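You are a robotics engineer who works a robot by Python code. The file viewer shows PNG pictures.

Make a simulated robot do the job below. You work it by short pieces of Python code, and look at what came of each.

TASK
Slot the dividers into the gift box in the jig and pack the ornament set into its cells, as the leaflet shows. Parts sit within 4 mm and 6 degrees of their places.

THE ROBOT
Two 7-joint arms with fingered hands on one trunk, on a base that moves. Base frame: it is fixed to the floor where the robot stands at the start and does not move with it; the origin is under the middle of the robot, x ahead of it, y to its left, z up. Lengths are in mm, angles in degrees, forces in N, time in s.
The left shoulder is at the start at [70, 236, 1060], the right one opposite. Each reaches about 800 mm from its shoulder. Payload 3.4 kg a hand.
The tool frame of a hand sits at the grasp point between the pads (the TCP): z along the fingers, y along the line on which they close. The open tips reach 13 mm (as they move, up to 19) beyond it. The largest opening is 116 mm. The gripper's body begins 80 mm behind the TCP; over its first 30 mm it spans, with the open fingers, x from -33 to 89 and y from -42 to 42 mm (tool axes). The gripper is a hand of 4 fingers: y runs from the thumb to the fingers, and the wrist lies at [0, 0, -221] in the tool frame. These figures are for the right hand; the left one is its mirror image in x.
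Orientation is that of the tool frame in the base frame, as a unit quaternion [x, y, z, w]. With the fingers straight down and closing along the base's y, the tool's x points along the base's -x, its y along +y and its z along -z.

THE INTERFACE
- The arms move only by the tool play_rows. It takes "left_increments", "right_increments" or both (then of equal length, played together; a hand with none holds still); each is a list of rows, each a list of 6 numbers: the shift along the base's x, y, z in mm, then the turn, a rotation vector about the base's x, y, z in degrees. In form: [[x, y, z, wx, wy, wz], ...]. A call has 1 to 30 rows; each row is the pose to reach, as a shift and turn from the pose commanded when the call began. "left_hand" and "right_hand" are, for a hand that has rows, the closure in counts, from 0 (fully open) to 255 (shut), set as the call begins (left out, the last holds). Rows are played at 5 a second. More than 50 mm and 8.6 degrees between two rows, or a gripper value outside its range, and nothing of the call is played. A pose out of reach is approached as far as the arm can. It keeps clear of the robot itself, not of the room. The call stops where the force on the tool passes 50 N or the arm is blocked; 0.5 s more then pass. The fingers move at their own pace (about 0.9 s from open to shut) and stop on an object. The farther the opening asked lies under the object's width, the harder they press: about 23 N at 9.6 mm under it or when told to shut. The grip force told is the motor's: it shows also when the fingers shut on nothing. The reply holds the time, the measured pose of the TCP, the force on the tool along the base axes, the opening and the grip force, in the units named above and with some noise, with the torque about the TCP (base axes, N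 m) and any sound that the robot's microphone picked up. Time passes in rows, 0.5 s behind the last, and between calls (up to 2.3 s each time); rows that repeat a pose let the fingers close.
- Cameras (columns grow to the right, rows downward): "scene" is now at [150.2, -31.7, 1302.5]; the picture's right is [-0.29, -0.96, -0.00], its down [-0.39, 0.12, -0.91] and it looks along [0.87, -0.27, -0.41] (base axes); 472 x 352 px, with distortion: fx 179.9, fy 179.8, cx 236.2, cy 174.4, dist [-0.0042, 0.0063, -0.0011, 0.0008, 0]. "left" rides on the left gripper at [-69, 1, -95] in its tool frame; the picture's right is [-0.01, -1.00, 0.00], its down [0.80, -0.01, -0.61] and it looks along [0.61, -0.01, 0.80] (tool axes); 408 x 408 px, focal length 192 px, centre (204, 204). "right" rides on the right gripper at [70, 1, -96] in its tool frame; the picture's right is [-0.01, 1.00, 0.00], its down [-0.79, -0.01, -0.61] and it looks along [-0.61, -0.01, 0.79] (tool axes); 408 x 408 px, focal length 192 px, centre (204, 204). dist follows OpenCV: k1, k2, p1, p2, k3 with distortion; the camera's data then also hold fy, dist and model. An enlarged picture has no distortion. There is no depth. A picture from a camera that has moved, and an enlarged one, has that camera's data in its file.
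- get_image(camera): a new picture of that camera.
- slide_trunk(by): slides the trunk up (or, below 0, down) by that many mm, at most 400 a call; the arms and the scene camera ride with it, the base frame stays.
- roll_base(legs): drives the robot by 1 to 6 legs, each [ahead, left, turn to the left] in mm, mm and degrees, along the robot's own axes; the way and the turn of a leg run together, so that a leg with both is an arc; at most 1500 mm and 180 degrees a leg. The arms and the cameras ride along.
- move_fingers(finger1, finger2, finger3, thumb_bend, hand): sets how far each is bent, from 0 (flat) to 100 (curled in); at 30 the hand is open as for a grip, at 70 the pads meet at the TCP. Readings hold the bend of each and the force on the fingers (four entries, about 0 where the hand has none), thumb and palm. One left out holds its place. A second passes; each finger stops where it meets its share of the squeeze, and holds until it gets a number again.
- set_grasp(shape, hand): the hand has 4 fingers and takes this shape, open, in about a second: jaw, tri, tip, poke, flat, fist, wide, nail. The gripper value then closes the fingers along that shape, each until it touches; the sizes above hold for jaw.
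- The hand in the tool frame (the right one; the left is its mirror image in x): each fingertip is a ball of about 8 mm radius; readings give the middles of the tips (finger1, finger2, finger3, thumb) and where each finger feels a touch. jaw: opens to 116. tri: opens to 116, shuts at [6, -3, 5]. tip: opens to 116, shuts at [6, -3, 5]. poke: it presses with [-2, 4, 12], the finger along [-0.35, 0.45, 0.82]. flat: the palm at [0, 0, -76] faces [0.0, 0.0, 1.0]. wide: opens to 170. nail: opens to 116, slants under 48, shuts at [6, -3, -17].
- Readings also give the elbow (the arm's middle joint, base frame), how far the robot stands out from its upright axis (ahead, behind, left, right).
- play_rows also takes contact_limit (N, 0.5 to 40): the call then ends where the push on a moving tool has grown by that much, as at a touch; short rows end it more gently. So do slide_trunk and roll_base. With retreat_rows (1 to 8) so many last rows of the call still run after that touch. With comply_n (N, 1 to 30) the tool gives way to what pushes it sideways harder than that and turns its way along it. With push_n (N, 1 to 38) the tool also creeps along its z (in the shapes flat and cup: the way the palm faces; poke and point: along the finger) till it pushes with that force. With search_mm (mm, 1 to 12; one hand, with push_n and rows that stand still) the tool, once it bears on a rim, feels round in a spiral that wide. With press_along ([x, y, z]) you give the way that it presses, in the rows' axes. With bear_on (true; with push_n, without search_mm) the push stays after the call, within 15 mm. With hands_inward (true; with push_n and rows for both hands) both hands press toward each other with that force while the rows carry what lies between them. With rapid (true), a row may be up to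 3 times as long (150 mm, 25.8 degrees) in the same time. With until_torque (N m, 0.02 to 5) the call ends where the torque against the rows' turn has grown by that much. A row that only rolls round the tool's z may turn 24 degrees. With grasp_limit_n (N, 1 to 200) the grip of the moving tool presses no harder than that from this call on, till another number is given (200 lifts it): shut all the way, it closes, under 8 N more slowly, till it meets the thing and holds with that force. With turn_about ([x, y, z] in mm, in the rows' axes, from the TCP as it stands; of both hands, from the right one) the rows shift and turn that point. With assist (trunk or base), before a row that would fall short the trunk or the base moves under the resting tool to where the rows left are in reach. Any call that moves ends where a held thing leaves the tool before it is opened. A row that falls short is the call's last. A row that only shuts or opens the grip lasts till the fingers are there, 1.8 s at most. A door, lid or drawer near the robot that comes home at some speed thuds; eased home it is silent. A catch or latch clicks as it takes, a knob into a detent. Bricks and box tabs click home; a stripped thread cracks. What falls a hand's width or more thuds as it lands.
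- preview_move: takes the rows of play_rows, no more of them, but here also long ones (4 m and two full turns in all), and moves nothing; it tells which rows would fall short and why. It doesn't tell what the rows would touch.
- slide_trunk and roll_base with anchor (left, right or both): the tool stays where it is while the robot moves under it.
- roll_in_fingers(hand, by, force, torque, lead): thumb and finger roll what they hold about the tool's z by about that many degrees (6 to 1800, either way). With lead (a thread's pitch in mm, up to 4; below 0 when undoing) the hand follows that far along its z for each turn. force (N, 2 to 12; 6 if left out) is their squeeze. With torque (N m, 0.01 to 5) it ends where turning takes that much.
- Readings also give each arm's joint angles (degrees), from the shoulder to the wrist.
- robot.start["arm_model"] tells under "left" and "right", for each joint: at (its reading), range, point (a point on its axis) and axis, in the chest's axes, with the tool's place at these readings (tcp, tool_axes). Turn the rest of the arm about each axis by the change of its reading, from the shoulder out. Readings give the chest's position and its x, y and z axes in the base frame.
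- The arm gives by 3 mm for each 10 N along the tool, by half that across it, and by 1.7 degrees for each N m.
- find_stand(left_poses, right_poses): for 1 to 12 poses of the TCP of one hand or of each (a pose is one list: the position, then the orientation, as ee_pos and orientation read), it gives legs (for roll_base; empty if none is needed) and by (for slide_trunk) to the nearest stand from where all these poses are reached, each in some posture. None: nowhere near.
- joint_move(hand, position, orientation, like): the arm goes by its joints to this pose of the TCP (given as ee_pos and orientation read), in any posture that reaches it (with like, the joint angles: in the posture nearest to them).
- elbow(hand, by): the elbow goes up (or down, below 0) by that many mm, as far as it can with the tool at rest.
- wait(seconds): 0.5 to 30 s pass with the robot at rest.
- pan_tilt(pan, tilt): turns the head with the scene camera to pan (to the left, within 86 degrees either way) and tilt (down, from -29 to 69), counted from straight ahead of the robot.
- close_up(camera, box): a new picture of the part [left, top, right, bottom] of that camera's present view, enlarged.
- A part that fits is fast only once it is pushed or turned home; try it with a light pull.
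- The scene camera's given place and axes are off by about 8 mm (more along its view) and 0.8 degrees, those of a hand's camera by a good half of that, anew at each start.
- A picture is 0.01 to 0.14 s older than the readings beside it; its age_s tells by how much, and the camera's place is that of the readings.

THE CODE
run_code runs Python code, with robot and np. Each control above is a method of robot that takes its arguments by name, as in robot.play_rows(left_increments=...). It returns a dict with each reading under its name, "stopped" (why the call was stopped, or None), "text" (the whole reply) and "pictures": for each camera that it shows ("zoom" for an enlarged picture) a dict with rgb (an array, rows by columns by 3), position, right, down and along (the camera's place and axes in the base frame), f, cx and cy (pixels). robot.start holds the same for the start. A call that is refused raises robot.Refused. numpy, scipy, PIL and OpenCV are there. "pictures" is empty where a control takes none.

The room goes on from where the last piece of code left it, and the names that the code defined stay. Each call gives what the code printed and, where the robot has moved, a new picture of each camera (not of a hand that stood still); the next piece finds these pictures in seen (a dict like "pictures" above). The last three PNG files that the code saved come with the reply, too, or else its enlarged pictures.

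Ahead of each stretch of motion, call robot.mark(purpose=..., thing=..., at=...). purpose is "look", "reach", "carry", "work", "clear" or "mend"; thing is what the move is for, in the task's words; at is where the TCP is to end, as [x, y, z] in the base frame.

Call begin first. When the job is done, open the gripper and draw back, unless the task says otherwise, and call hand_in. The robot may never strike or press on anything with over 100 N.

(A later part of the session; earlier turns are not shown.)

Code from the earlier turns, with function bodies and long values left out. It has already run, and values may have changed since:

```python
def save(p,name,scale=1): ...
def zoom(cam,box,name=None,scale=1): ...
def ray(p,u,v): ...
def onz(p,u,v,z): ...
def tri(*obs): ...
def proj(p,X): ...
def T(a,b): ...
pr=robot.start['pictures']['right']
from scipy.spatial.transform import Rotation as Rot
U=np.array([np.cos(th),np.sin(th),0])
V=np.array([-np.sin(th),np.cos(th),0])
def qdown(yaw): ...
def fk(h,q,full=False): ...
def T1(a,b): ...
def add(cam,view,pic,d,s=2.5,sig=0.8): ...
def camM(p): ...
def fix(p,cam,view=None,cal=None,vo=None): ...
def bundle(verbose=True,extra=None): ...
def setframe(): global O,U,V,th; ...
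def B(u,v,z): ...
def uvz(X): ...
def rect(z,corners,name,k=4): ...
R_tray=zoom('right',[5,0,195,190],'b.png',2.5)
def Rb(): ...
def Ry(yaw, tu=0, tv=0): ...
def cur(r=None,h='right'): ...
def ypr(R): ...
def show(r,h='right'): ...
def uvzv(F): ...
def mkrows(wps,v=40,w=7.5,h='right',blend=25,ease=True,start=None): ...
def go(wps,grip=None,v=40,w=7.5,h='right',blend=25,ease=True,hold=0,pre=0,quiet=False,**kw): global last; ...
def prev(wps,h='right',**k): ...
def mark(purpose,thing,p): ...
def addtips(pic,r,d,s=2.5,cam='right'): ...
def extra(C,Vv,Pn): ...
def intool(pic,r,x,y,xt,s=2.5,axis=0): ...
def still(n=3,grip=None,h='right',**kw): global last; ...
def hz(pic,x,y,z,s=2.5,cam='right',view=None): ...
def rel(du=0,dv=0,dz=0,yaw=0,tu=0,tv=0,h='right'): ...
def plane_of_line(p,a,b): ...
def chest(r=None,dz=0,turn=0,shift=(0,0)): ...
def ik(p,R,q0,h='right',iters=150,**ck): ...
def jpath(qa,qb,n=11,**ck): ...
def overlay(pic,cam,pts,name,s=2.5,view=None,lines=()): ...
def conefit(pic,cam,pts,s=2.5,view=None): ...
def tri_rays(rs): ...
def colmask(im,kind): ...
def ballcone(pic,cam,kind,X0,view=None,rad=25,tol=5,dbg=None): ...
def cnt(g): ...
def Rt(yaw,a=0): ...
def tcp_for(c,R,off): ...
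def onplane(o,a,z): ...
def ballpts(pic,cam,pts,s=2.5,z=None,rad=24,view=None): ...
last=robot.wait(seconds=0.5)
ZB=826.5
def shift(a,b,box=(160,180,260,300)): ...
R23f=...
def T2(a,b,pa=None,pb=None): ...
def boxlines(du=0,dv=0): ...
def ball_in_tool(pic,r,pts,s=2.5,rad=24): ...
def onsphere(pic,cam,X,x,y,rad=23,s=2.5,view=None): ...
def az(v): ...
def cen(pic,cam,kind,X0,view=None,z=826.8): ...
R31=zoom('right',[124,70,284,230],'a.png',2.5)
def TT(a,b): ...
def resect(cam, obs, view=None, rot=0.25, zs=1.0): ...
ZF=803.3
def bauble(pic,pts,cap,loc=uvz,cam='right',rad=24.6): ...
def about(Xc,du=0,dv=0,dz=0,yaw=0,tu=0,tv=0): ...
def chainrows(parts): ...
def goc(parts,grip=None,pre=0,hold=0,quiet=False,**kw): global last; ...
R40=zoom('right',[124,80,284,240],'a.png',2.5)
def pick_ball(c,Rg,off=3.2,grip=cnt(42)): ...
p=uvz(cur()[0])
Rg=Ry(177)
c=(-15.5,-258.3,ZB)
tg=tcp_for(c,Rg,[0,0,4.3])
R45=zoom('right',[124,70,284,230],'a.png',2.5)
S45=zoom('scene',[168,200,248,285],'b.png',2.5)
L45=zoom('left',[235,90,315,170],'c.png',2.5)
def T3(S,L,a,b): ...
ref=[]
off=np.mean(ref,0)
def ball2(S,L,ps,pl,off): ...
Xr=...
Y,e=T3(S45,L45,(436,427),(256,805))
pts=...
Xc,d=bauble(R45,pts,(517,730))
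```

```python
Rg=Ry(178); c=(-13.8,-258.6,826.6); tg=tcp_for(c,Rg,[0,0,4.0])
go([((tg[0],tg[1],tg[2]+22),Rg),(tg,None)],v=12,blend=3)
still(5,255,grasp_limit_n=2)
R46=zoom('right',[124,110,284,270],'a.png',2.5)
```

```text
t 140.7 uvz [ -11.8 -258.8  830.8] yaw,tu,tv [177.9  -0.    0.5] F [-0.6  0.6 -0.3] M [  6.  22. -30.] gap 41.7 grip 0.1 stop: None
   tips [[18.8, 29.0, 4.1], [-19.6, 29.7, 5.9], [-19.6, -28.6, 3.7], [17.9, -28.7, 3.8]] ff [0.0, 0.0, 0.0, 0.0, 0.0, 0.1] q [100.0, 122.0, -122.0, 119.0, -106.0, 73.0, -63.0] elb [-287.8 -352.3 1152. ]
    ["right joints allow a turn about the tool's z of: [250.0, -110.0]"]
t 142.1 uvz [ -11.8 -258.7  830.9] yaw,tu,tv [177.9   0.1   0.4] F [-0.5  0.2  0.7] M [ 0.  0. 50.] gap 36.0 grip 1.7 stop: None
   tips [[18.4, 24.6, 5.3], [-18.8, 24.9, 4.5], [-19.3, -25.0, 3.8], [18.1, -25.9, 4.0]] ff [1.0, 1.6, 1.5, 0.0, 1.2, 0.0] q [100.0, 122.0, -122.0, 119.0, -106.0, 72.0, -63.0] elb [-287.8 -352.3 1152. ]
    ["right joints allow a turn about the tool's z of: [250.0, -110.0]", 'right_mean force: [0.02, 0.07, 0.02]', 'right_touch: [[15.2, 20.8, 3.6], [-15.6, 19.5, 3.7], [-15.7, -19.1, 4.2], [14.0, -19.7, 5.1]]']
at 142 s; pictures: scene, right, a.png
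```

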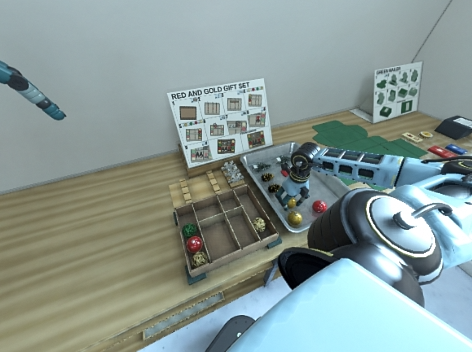

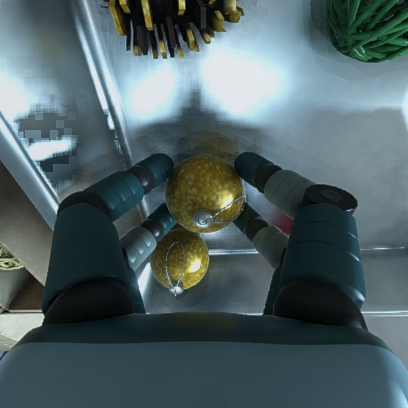

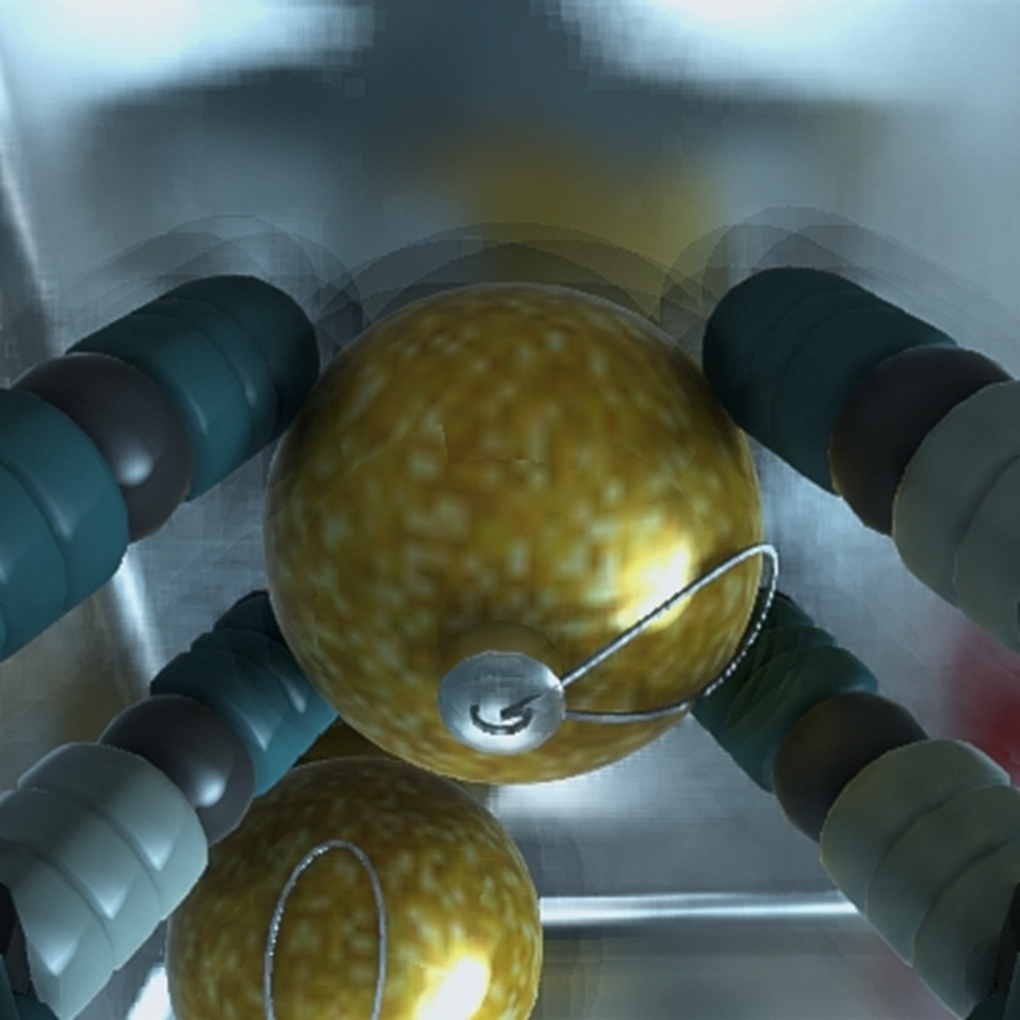

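```python
pg=[(265,530),(285,440),(335,358),(420,300),(515,283),(610,302),(700,365),(748,450),(763,530),(745,625),(690,712),(600,770),(515,784),(420,765),(335,705),(282,620)]
Xc,d=bauble(R46,pg,(501,702)); p0,R0=cur(); offb=R0.inv().apply(Xc-p0); print(offb,[az(onsphere(R46,'right',Xc,*p_,rad=25.3)) for p_ in [(680,603),(690,706)]])
Rp=Rb()*Rot.from_rotvec([np.arcsin(d[1]),-np.arcsin(d[0]),0])*Rot.from_euler('z',2,degrees=True)*Rb().inv()*R0; print(ypr(Rp))
tp=tcp_for((78.8,111.3,870.5),Rp,offb); print(tp)
mark('carry','gold bauble',tp)
p=uvz(p0)
go([((p[0],p[1],899),None),((74,95,902),Rp),((tp[0],tp[1],890),None),((tp[0],tp[1],876),None)],v=42,blend=14)
R47=zoom('right',[0,0,408,408],'a.png',2.5)
R47z=zoom('right',[124,110,284,270],'b.png',2.5)
```

```text
ball [  -9.4 -256.9  827.9] | on floor [  -9.6 -256.9  827.6] | cap leans toward +u 6.6, +v 1.7 deg
[ 2.3 -1.8  3. ] [(-66.4, 51.9), (-113.4, 46.9)]
[180.    1.8  -6.2]
(np.float64(76.14855460220261), np.float64(109.40295670799888), np.float64(873.1451066307056))
t 145.3 uvz [ 75.3 110.9 875.6] yaw,tu,tv [-180.     1.9   -6.3] F [ 0.4  0.3 -0.3] M [ -2.  10. -10.] gap 35.5 grip 1.7 stop: None
   tips [[18.4, 24.6, 5.3], [-18.8, 24.9, 4.5], [-19.3, -25.0, 3.8], [18.1, -25.9, 4.0]] ff [1.1, 1.6, 1.4, 0.1, 1.3, 0.0] q [97.0, 50.0, -114.0, 108.0, -99.0, 68.0, -5.0] elb [ -19.2 -175.8 1200.4]
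    ["right joints allow a turn about the tool's z of: [180.0, -160.0]", 'right_touch: [[15.6, 19.7, 3.9], [-15.1, 18.8, 4.0], [-14.5, -20.3, 3.4], [14.2, -19.8, 4.1]]']
at 145 s; pictures: scene, right, a.png, b.png
```

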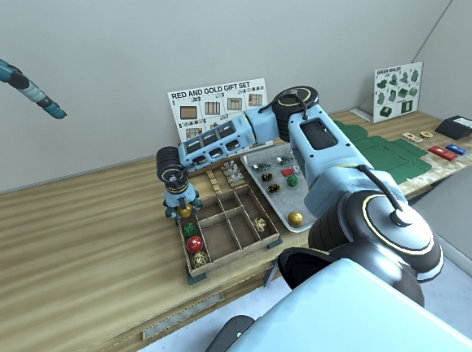

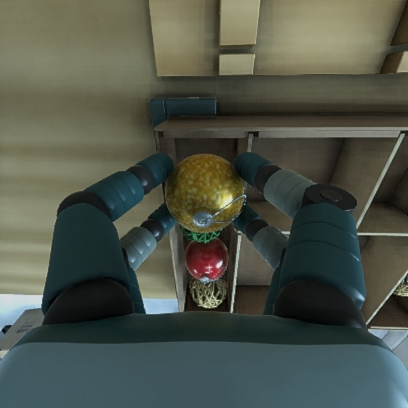

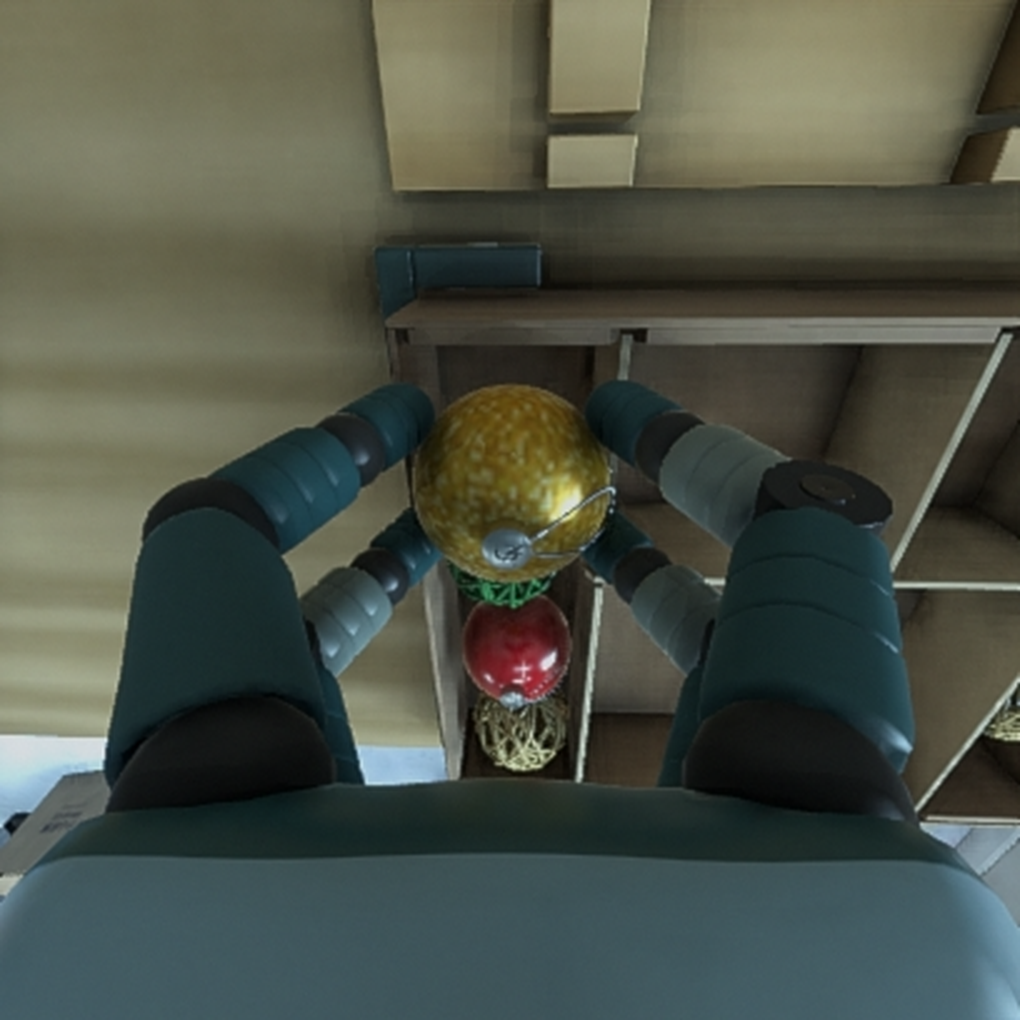

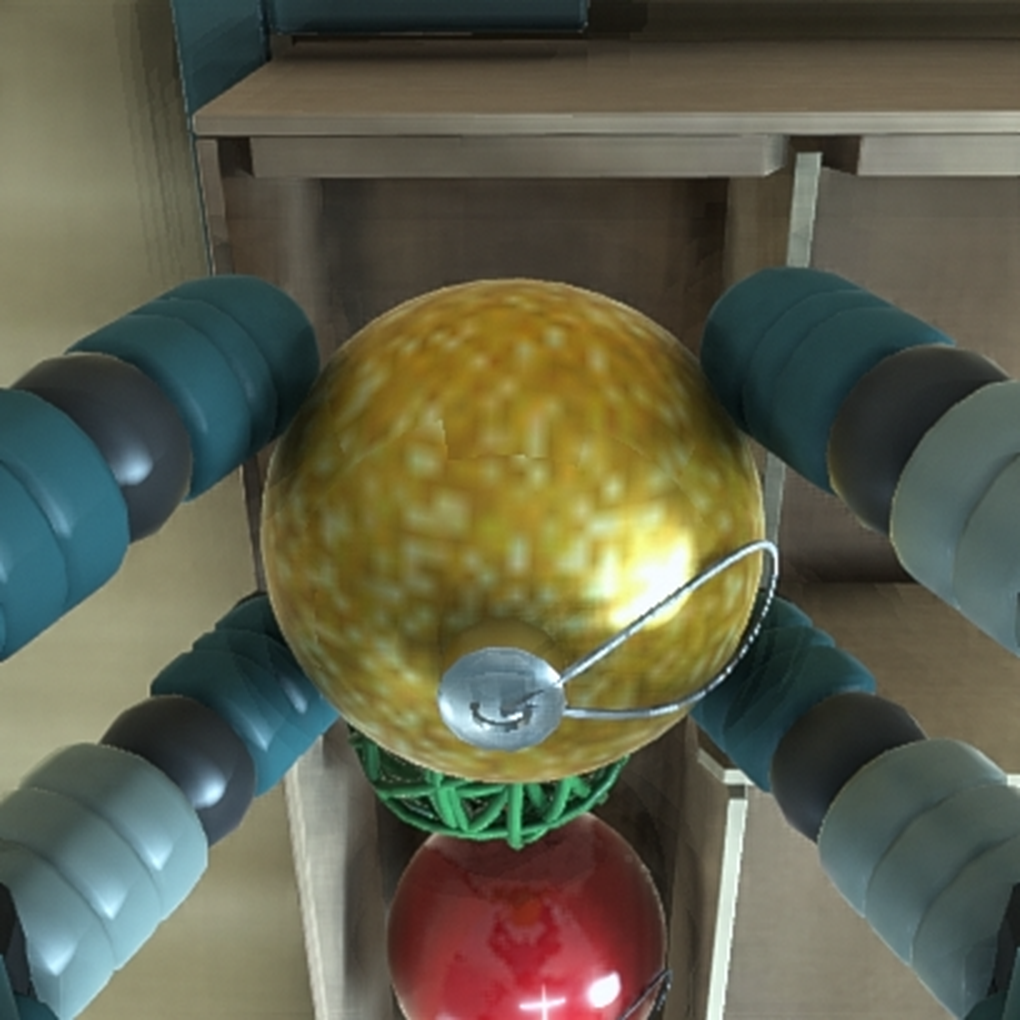

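```python
loc=resect('right',[(R47z,193,114,(113.2,141.5,855.2)),(R47z,765,176,(107.2,85.3,854.2)),(R47z,858,175,(107.2,76.1,854.2)),(R47z,254,177,(107.2,None,854.2)),(R47z,980,111,(113.2,None,855.2)),(R47z,803,230,(None,80.7,853.8)),(R47z,717,1010,(None,80.7,853.8)),(R47z,313,1010,(None,141.5,855.2)),(R47,800,585,(29.3,None,853.8)),(R47,1006,336,(None,-13.7,853.8))])
pg=[(261,525),(282,435),(335,352),(420,296),(515,278),(610,298),(700,362),(749,447),(765,527),(747,622),(690,710),(600,768),(515,782),(420,763),(335,705),(279,616)]
Xc,d=bauble(R47z,pg,(501,698),loc); print([az(onsphere(R47z,'right',Xc,*p_,rad=25.3)) for p_ in [(680,598),(690,704)]])
def tcp_of(pic):
    # TCP pose that goes with a right hand picture
    M=camM(pic); Rc=M@CAMT.T; return np.array(pic['position'])-Rc@CAMP, Rot.from_matrix(Rc)
p_,R_=cur(robot.start); CAMT=R_.as_matrix().T@camM(pr); CAMP=R_.inv().apply(np.array(pr['position'])-p_); print(CAMP)
Tp,TR=tcp_of(R47z); print('tcp',loc(Tp),'ball in tool',TR.inv().apply(Xc-Tp))
for t in [(19,33,13.3),(-19,33,13.3),(19,-33,13.3),(-19,-33,13.3)]: print(loc(Tp+TR.apply(t)))
```

```text
box offset [1.17, 2.69, -0.9, 0.13, 0.13, -0.03] rms 0.97
ball [ 76.9 109.8 874.1] | on floor [ 52.8 111.5 828.4] | cap leans toward +u 0.3, +v -0.1 deg
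[(-72.6, 52.5), (-116.7, 42.6)]
[ 68.4  -0.8 -96.5]
tcp [ 76.  107.7 877.4] ball in tool [ 0.5 -1.9  3.4]
[ 96.4  75.1 865.2]
[ 58.6  75.2 861. ]
[ 96.3 141.1 867.4]
[ 58.5 141.2 863.2]
at 145 s; pictures: none, as the robot has not moved
```

```python
CAMP=np.array([70,1,-96.])
go([rel(3.4,1.1,-4.3)],v=2.5,ease=False,hold=1,grasp_limit_n=1.2)
R48z=zoom('right',[124,110,284,270],'b.png',2.5)
```

```text
t 146.2 uvz [ 80.5 111.4 871.5] yaw,tu,tv [-180.     1.9   -6.3] F [ 0.1 -0.6 -0.5] M [ 0.  0. 20.] gap 35.4 grip 1.3 stop: None
   tips [[19.2, 25.5, 5.1], [-18.9, 25.0, 5.3], [-19.3, -25.0, 3.8], [18.1, -25.9, 4.0]] ff [0.9, 1.3, 0.9, 0.0, 1.1, 0.0] q [96.0, 50.0, -114.0, 107.0, -99.0, 67.0, -6.0] elb [ -21.4 -174.8 1200. ]
    ["right joints allow a turn about the tool's z of: [180.0, -160.0]", 'right_touch: [[15.1, 19.2, 4.1], [-14.3, 21.1, 3.8], [-14.3, -20.4, 3.7], [13.1, -19.8, 4.7]]']
at 146 s; pictures: scene, right, b.png
```

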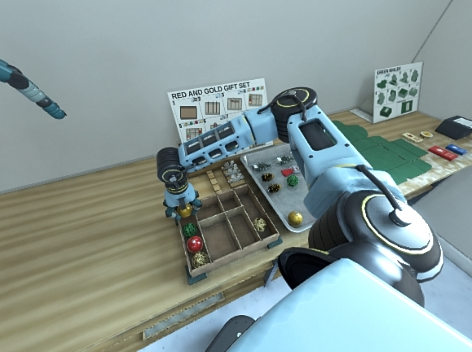

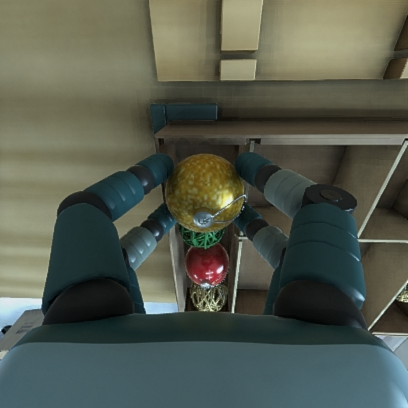

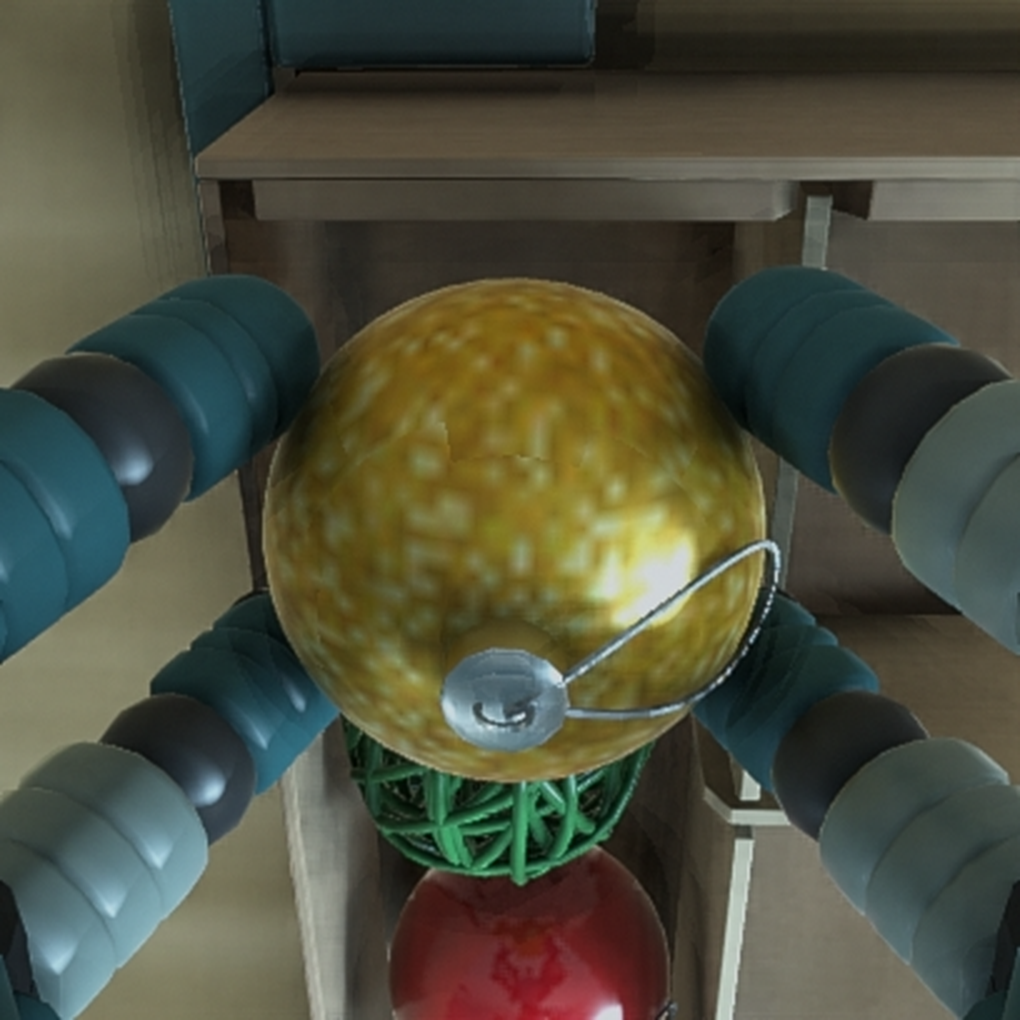

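```python
loc=resect('right',[(R48z,195,157,(113.2,141.5,855.2)),(R48z,775,220,(107.2,85.3,854.2)),(R48z,870,220,(107.2,76.1,854.2)),(R48z,257,220,(107.2,None,854.2)),(R48z,980,158,(113.2,None,855.2)),(R48z,816,250,(None,80.7,853.8)),(R48z,727,1010,(None,80.7,853.8)),(R48z,311,1010,(None,141.5,855.2)),(R48z,770,817,(29.3,None,853.8))])
Xc,d=bauble(R48z,[(x+1.5,y) for x,y in pg],(504,699),loc); L=loc(Xc)
if abs(L[0]-80.3)<1.3 and abs(L[1]-110.9)<1.3:
    mark('clear','gold bauble',(80,111,880))
    still(1,cnt(52))
    R49z=zoom('right',[124,90,284,250],'b.png',2.5)
```

```text
box offset [0.6, 2.1, -0.62, 0.01, -0.03, 0.1] rms 0.58
ball [ 80.  110.4 869.6] | on floor [ 58.1 112.1 828.2] | cap leans toward +u 0.1, +v -0.4 deg
t 147.2 uvz [ 80.6 111.3 871.5] yaw,tu,tv [-180.     2.    -6.4] F [0.1 0.5 0. ] M [ -2.  10. -10.] gap 51.6 grip 0.1 stop: None
   tips [[18.6, 34.2, 4.6], [-18.8, 34.1, 5.5], [-19.1, -33.2, 5.2], [18.6, -33.4, 4.9]] ff [0.0, 0.0, 0.0, 0.1, 0.0, 0.1] q [96.0, 50.0, -114.0, 107.0, -99.0, 67.0, -6.0] elb [ -21.4 -174.8 1200. ]
    ["right joints allow a turn about the tool's z of: [180.0, -160.0]", 'right_mean force: [-0.07, -0.08, 0.09]']
at 147 s; pictures: scene, right, b.png
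```

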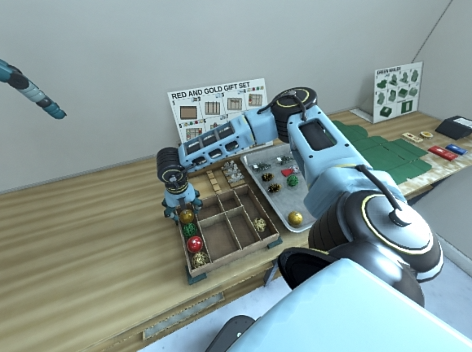

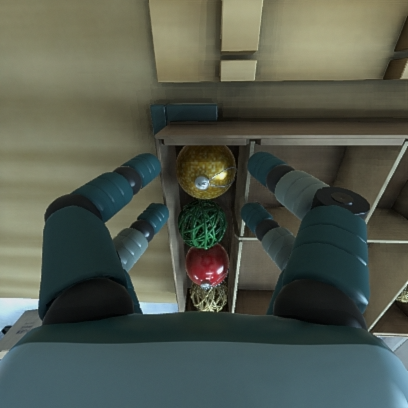

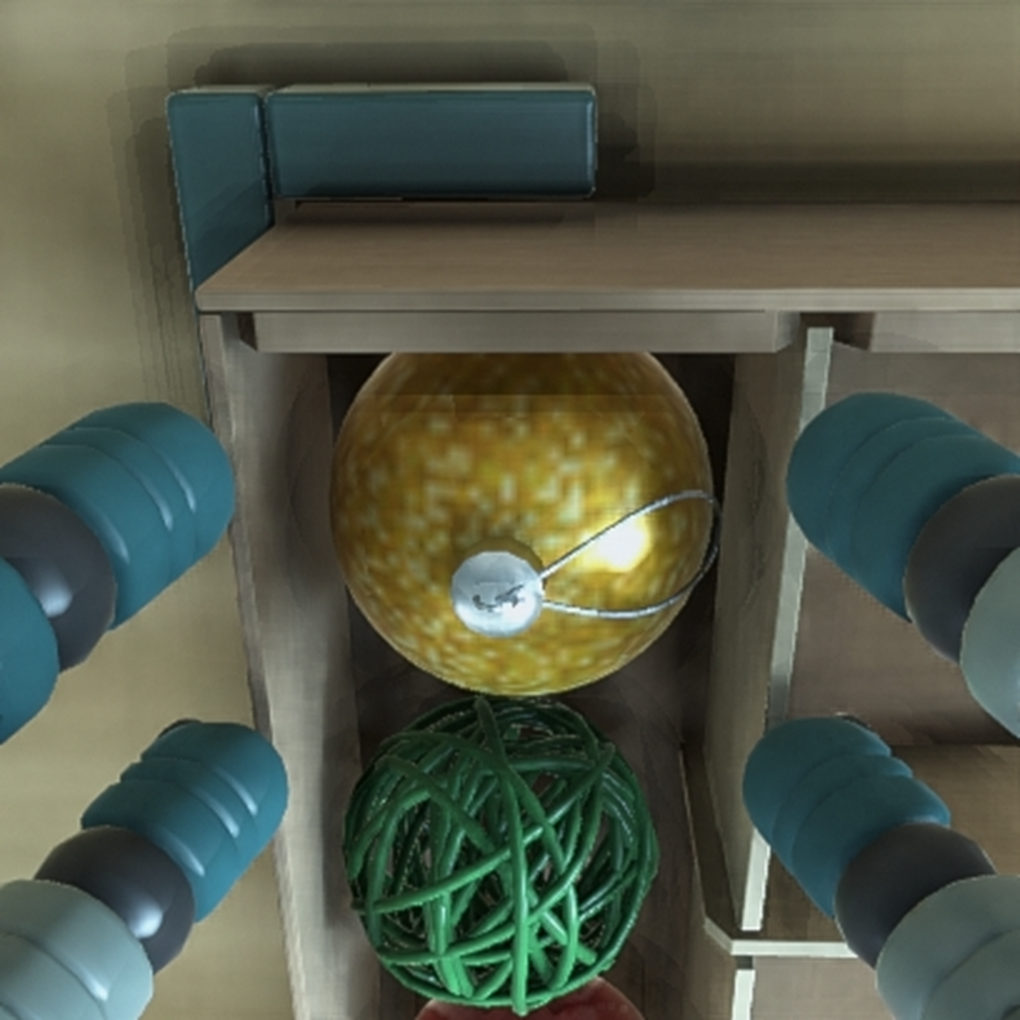

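```python
loc=resect('right',[(R49z,195,289,(113.2,141.5,855.2)),(R49z,776,352,(107.2,85.3,854.2)),(R49z,871,352,(107.2,76.1,854.2)),(R49z,258,352,(107.2,None,854.2)),(R49z,980,290,(113.2,None,855.2)),(R49z,817,380,(None,80.7,853.8)),(R49z,743,1010,(None,80.7,853.8)),(R49z,297,1010,(None,141.5,855.2)),(R49z,790,947,(29.3,None,853.8))])
Xc,d=bauble(R49z,[(331,500),(348,420),(392,354),(650,354),(695,420),(714,500),(695,585),(645,650),(580,686),(520,695),(450,680),(385,635),(345,570)],(497,593),loc)
print([az(onsphere(R49z,'right',Xc,*p_,rad=25.3)) for p_ in [(640,508),(640,613)]])
o,a,ang=conefit(R49z,'right',[(343,845),(365,772),(415,722),(483,696),(560,705),(615,750),(655,820),(658,875),(630,945),(580,992),(520,1013),(440,997),(385,965),(355,910)]); print('green',loc(o+a*24.1/np.sin(ang)),loc(onplane(o,a,826.5)))
R49b=zoom('right',[165,235,250,320],'a.png',2.5)
```

```text
box offset [0.3, 1.88, -0.77, 0.01, -0.05, 0.15] rms 0.61
ball [ 80.5 111.2 826.8] | on floor [ 81.1 111.2 828.3] | cap leans toward +u 1.2, +v 3.7 deg
[(-62.5, 51.6), (-111.6, 51.8)]
green [ 24.1 114.8 826.3] [ 24.8 114.8 827.2]
at 147 s; pictures: a.png
```

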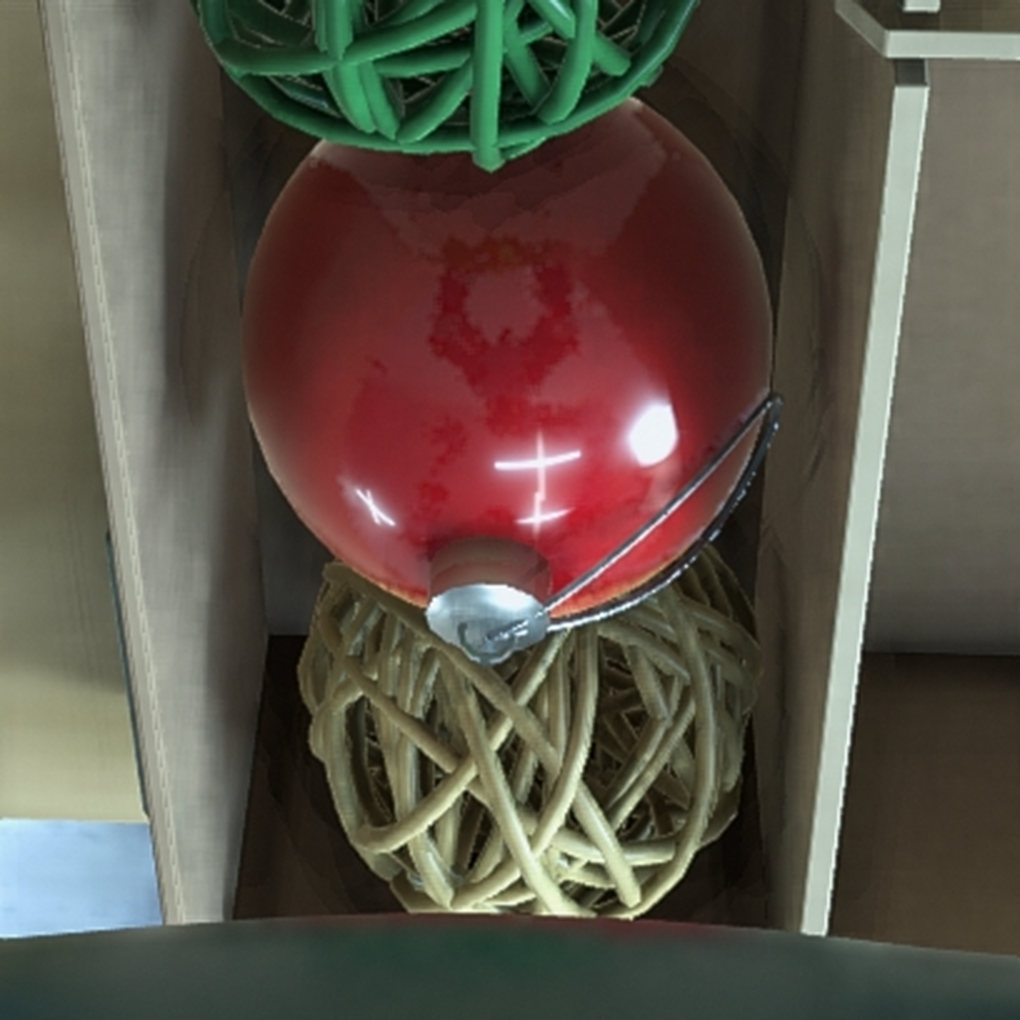

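```python
loc2=resect('right',[(R49b,905,150,(None,80.7,853.8)),(R49b,816,925,(None,80.7,853.8)),(R49b,42,10,(None,141.5,855.2)),(R49b,163,915,(None,141.5,855.2)),(R49b,980,46,(29.3,None,853.8)),(R49b,268,635,(-107.2,139.3,ZF)),(R49b,980,655,(-107.2,None,ZF)),(R49z,195,289,(113.2,141.5,855.2)),(R49z,776,352,(107.2,85.3,854.2)),(R49z,871,352,(107.2,76.1,854.2))])
Xr,d=bauble(R49b,[(243,340),(262,235),(320,145),(640,100),(720,175),(762,260),(774,345),(750,465),(690,555),(600,603),(400,595),(320,540),(262,440)],(486,619),loc2)
o,a,ang=conefit(R49b,'right',[(298,680),(330,565),(312,750),(360,850),(410,908),(640,912),(700,850),(745,765),(762,665),(745,595)]); print('straw',loc2(o+a*24.1/np.sin(ang)),loc2(onplane(o,a,826.5)))
```

```text
box offset [0.42, 2.09, 0.1, 0.03, 0.11, 0.08] rms 0.6
ball [-29.1 109.9 827. ] | on floor [-28.6 109.9 827.4] | cap leans toward +u -4.9, +v 2.3 deg
straw [-82.7 107.8 825.1] [-81.1 107.8 826.2]
at 147 s; pictures: none, as the robot has not moved
```

```python
BO=np.array([0.4,2.0,-0.4])  # box offset in the readings around here
Rn=Ry(180,0,-6.5)
def nudge_pose(c,d,top=32.0): return tcp_for(np.array([c[0]-d[0]/2,c[1]-d[1]/2,c[2]+top])+BO,Rn,[-19,0,4.5])
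cG=(24.6,114.8,826.5); dG=(2.2,-3.9); t=nudge_pose(cG,dG)
mark('mend','green ball',t)
go([rel(-3,0,7),((t[0],t[1],879),Rn),((t[0],t[1],t[2]+4),None)],grip=252,v=14,w=3,blend=5,grasp_limit_n=10)
R50=zoom('right',[124,150,284,310],'a.png',2.5)
```

```text
t 148.9 uvz [ 40.7 118.7 868.5] yaw,tu,tv [-180.    -0.2   -6.4] F [-0.1 -1.1  0.3] M [ 20.   4. -10.] gap 5.3 grip 0.0 stop: None
   tips [[18.9, 10.6, 4.8], [-19.3, 10.1, 5.5], [-18.8, -12.0, 4.6], [18.1, -10.9, 4.5]] ff [0.0, 0.1, 0.1, 0.0, 0.1, 0.0] q [96.0, 48.0, -115.0, 113.0, -102.0, 70.0, 2.0] elb [ -14.9 -165.8 1196.6]
    ["right joints allow a turn about the tool's z of: [170.0, -170.0]"]
at 149 s; pictures: scene, right, a.png
```

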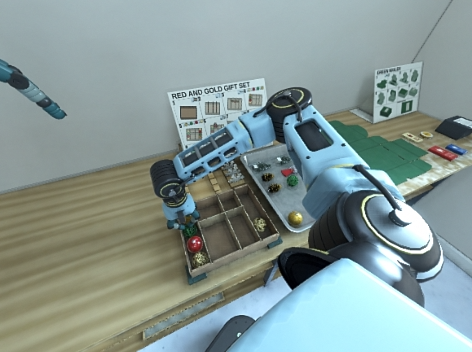

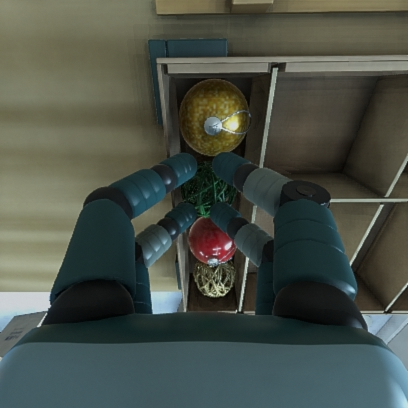

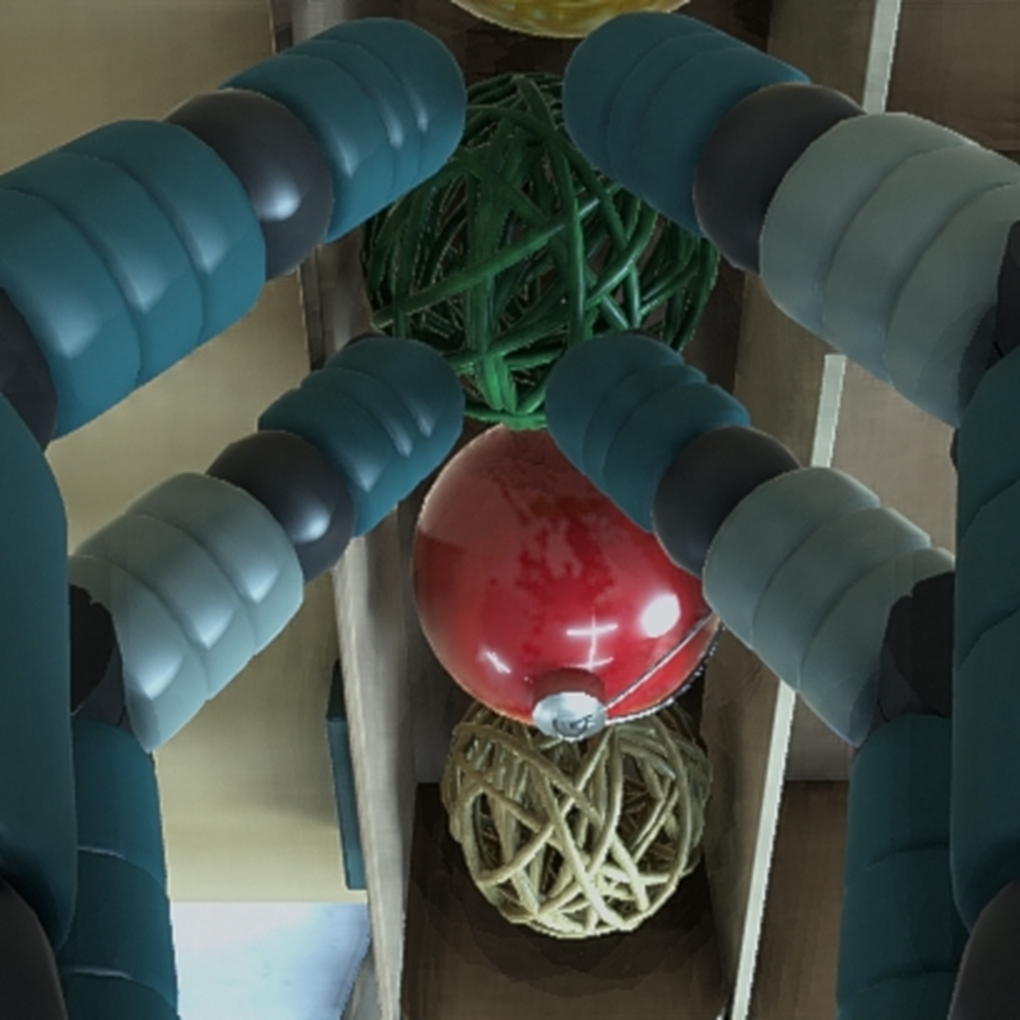

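```python
R50f=zoom('right',[0,0,408,408])
loc=resect('right',[(R50,884,20,(None,80.7,853.8)),(R50,740,1010,(None,80.7,853.8)),(R50,268,10,(None,141.5,855.2)),(R50,388,1010,(None,141.5,855.2)),(R50,415,784,(-107.2,139.3,ZF)),(R50,820,781,(-107.2,None,ZF)),(R50f,391,148,(113.2,141.5,855.2)),(R50f,900,141,(113.2,None,855.2))])
Tp,TR=tcp_of(R50); pair=loc(Tp+TR.apply([-19,-0.9,4.8])); print('pair',pair)
want=np.array([cG[0]-dG[0]/2,cG[1]-dG[1]/2]); e=want-pair[:2]; print(e)
def vec(du,dv,dz): return [float(x) for x in U*du+V*dv+np.array([0,0,dz])]+[0.,0.,0.]
def drag(d,e=(0,0),n=5,press=2.0,wait=5,grip=255):
    global last
    rows=[vec(e[0],e[1],0)]*wait+[vec(e[0]+d[0]*k/n,e[1]+d[1]*k/n,0) for k in range(1,n+1)]+[vec(e[0]+d[0],e[1]+d[1],0)]
    last=robot.play_rows(right_increments=rows,right_hand=grip,push_n=press,press_along=[0,0,-1]); show(last)
drag((2*dG[0],2*dG[1]),e)
R51=zoom('right',[124,150,284,310],'a.png',2.5)
```

```text
box offset [-0.44, 2.33, -0.44, 0.03, 0.06, 0.25] rms 1.05
pair [ 22.2 118.7 862.8]
[ 1.3 -2. ]
t 151.4 uvz [ 44.9 109.9 865.7] yaw,tu,tv [-180.     0.    -6.3] F [0.2 0.5 3.5] M [ 36.  78. -30.] gap 0.0 grip 10.5 stop: None
   tips [[18.6, 6.7, 4.8], [-18.9, 4.3, 4.8], [-19.0, -7.0, 4.4], [18.3, -5.2, 3.6]] ff [0.1, 0.0, 0.1, 0.0, 0.0, 0.0] q [96.0, 49.0, -115.0, 113.0, -102.0, 70.0, 1.0] elb [ -19.4 -172.1 1195.4]
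    ["right joints allow a turn about the tool's z of: [170.0, -170.0]"]
at 151 s; pictures: scene, right, a.png
```

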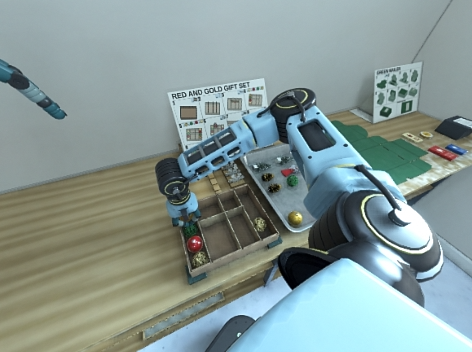

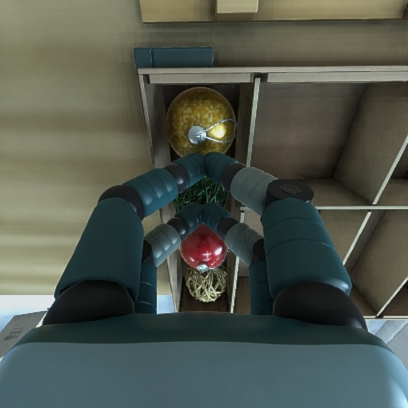

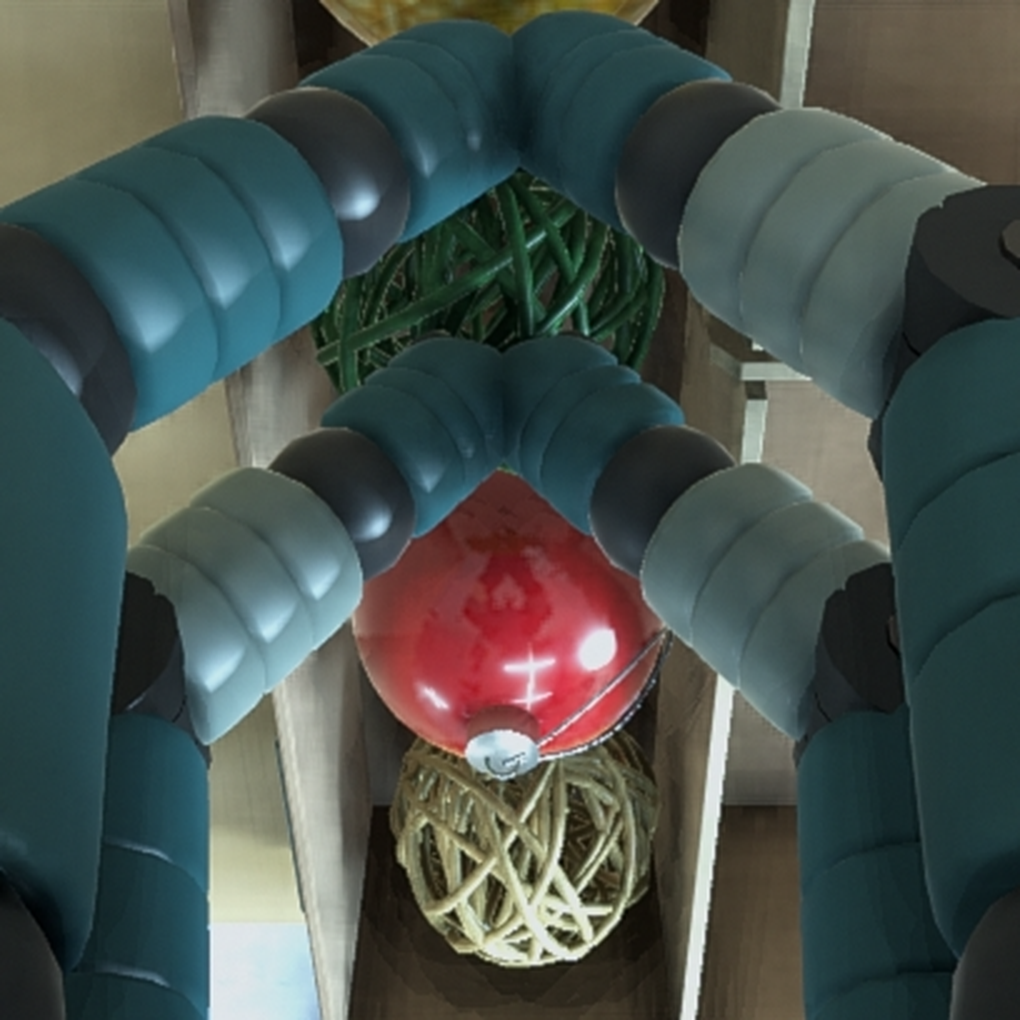

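```python
R51f=zoom('right',[0,0,408,408])
loc=resect('right',[(R51,800,20,(None,80.7,853.8)),(R51,688,1010,(None,80.7,853.8)),(R51,166,10,(None,141.5,855.2)),(R51,322,1010,(None,141.5,855.2)),(R51,372,806,(-107.2,139.3,ZF)),(R51,780,805,(-107.2,None,ZF)),(R51,790,372,(29.3,None,853.8))])
o,a,ang=conefit(R51,'right',[(311,330),(322,375),(335,393),(340,283),(665,290),(660,325),(642,373),(650,258),(503,469)]); print('green',loc(o+a*24.1/np.sin(ang)),loc(onplane(o,a,826.5)))
Tp,TR=tcp_of(R51); print('pair',loc(Tp+TR.apply([-19,-1.3,4.6])))
print(last['text'])
```

```text
box offset [0.67, 2.17, 0.38, 0.01, 0.1, 0.06] rms 0.54
green [ 18.5 112.5 818.9] [ 22.6 112.3 826.1]
pair [ 25.9 109.7 860.2]
clock: 151.4
left_ee_pos: [985.7, 64.6, 1263.1]
left_orientation: [-0.119, 0.993, 0.001, -0.001]
left_force: [-0.4, 0.2, 0.5]
left_moment: [0.01, 0.02, -0.01]
left_finger_gap: 115.9
left_gripper_force: 0.1
left_shape: jaw
left_bend: [30.0, 30.0, 30.0, 30.0]
left_finger forces: [0.0, 0.0, 0.0, 0.0, 0.1, 0.0]
left_fingertips: [[-19.1, 66.2, 4.1], [19.2, 66.4, 4.7], [19.2, -65.3, 5.3], [-19.2, -65.6, 5.2]]
left_joint angles: [127.5, -14.8, -102.4, 21.1, -55.4, 115.6, -50.0]
left_elbow: [731.6, 162.5, 1339.2]
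right_ee_pos: [972.1, -125.1, 865.7]
right_orientation: [0.994, -0.094, 0.055, 0.005]
right_force: [0.3, 0.5, 3.5]
right_moment: [0.05, 0.07, -0.03]
right_finger_gap: 0.0
right_gripper_force: 10.5
right_shape: jaw
right_bend: [71.0, 72.0, 71.0, 70.0]
right_finger forces: [0.1, 0.0, 0.1, 0.0, 0.0, 0.0]
right_fingertips: [[18.6, 6.7, 4.8], [-18.9, 4.3, 4.8], [-19.0, -7.0, 4.4], [18.3, -5.2, 3.6]]
right_joint angles: [95.7, 49.4, -115.1, 113.2, -101.8, 69.5, 0.8]
right_elbow: [855.9, -389.9, 1195.4]
right joints allow a turn about the tool's z of: [170.0, -170.0]
trunk travel left (down, up): [-697.0, 243.0]
robot x, y, heading: [495.3, -38.0, 13.5]
stands out: [596.0, 263.0, 299.0, 500.0]
chest position: [499.3, -39.2, 1188.8]
chest axes: [[0.9718, 0.236, -0.0025], [-0.236, 0.9718, 0.001], [0.0027, -0.0004, 1.0]]
head pan, tilt: [-48.0, 46.1]
at 151 s; pictures: 250_zoom.png
```

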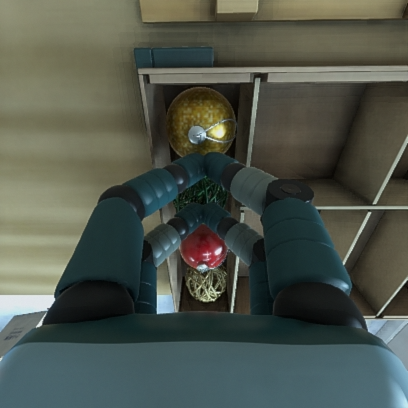

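```python
L51=zoom('left',[235,90,315,170],'a.png',2.5)
S51=zoom('scene',[172,210,222,260],'b.png',2.5)
```

```text
at 151 s; pictures: a.png, b.png
```

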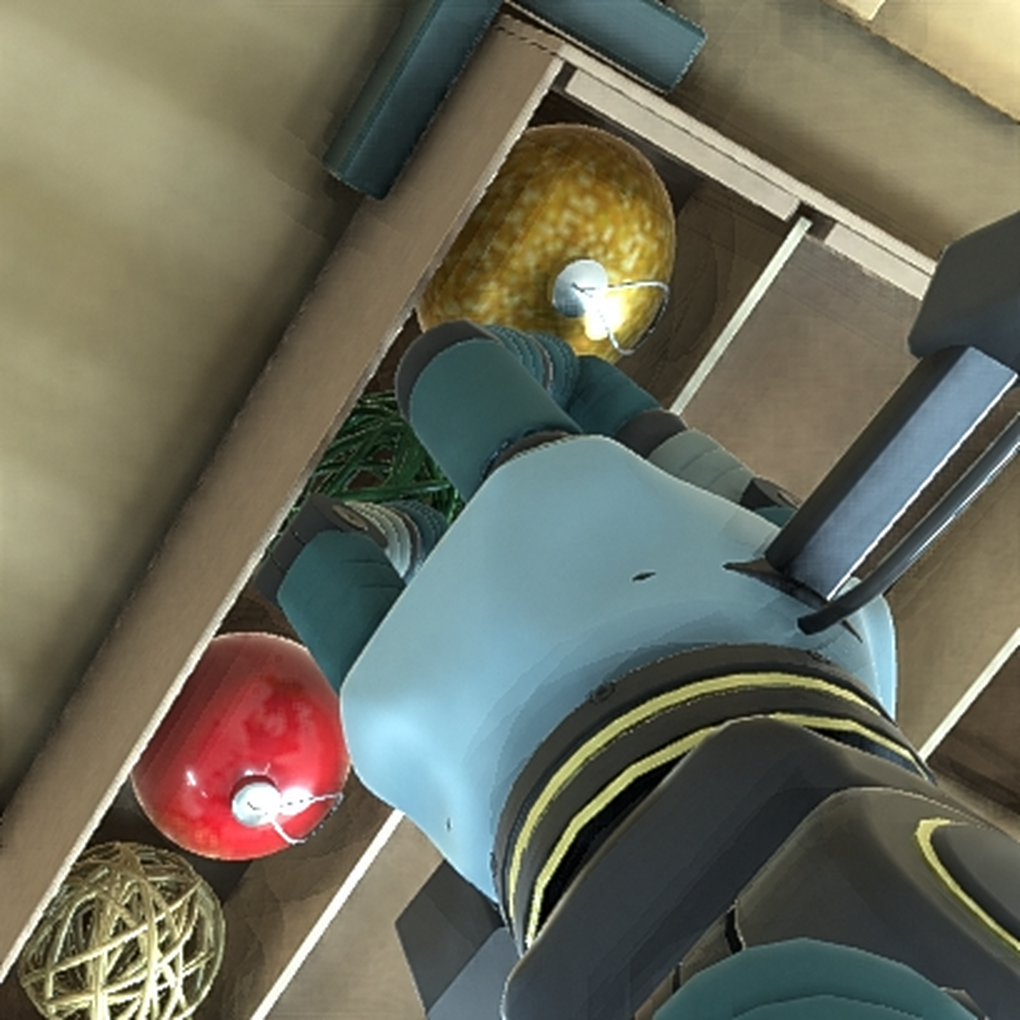

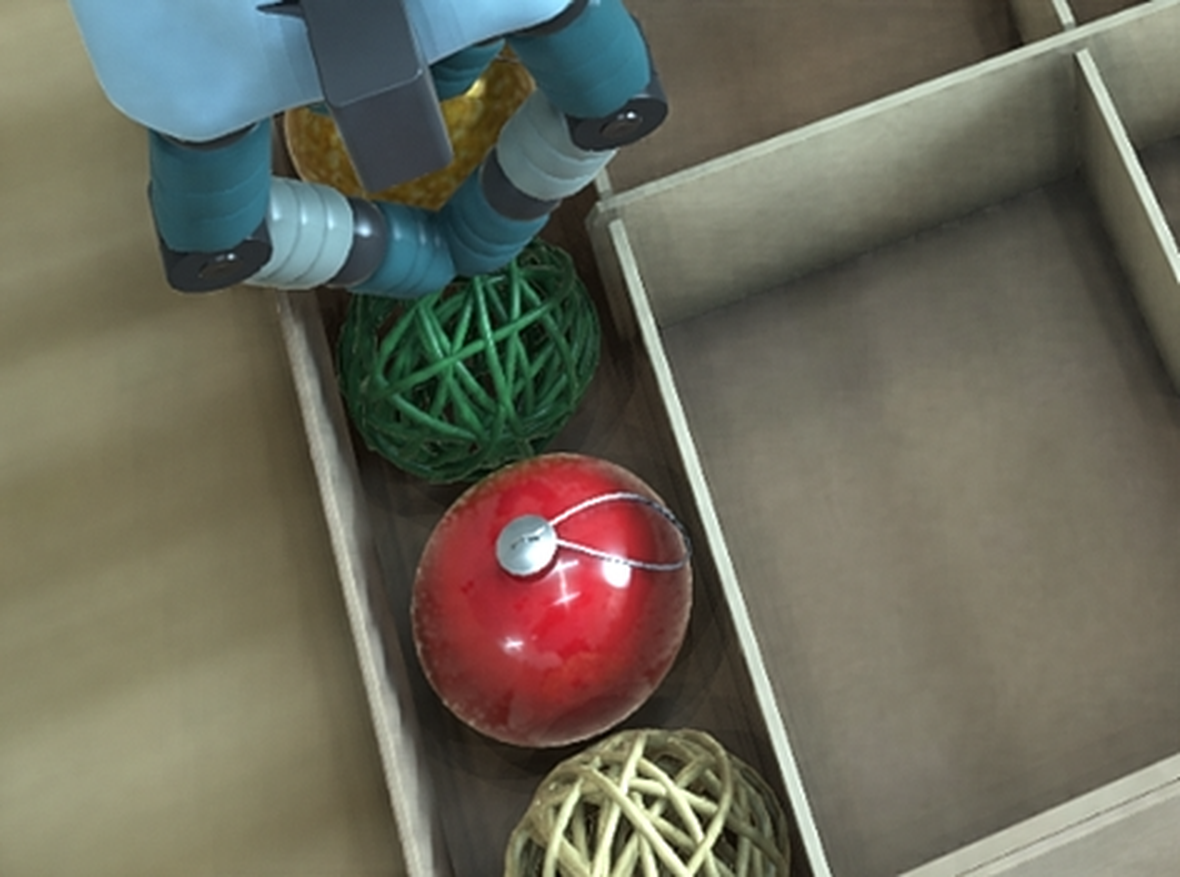

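```python
def onf(pic,cam,pts,z=826.5): return uvz(onplane(*conefit(pic,cam,pts)[:2],z))
g0=onf(S45,'scene',[(322,325),(335,280),(365,250),(405,240),(445,254),(472,290),(474,325),(455,360),(385,397),(345,380)])
r0=onf(S45,'scene',[(369,470),(382,420),(415,385),(455,373),(500,388),(530,425),(533,465),(510,515),(470,542),(440,547),(395,528)],827.7)
g1=onf(S51,'scene',[(338,350),(350,300),(345,410),(385,458),(440,484),(490,478),(555,440),(595,375),(601,330),(570,262),(535,238)])
r1=onf(S51,'scene',[(412,620),(430,545),(480,480),(555,452),(625,470),(680,525),(692,600),(665,675),(610,730),(545,748),(470,722),(425,670)],827.7)
print(g0,g1,r0,r1,(g1-r1)-(g0-r0))
```

```text
[ 22.7 115.8 826.5] [ 23.8 113.7 826.5] [-30.4 111.2 827.7] [-30.3 110.6 827.7] [ 1.  -1.4  0. ]
at 151 s; pictures: none, as the robot has not moved
```

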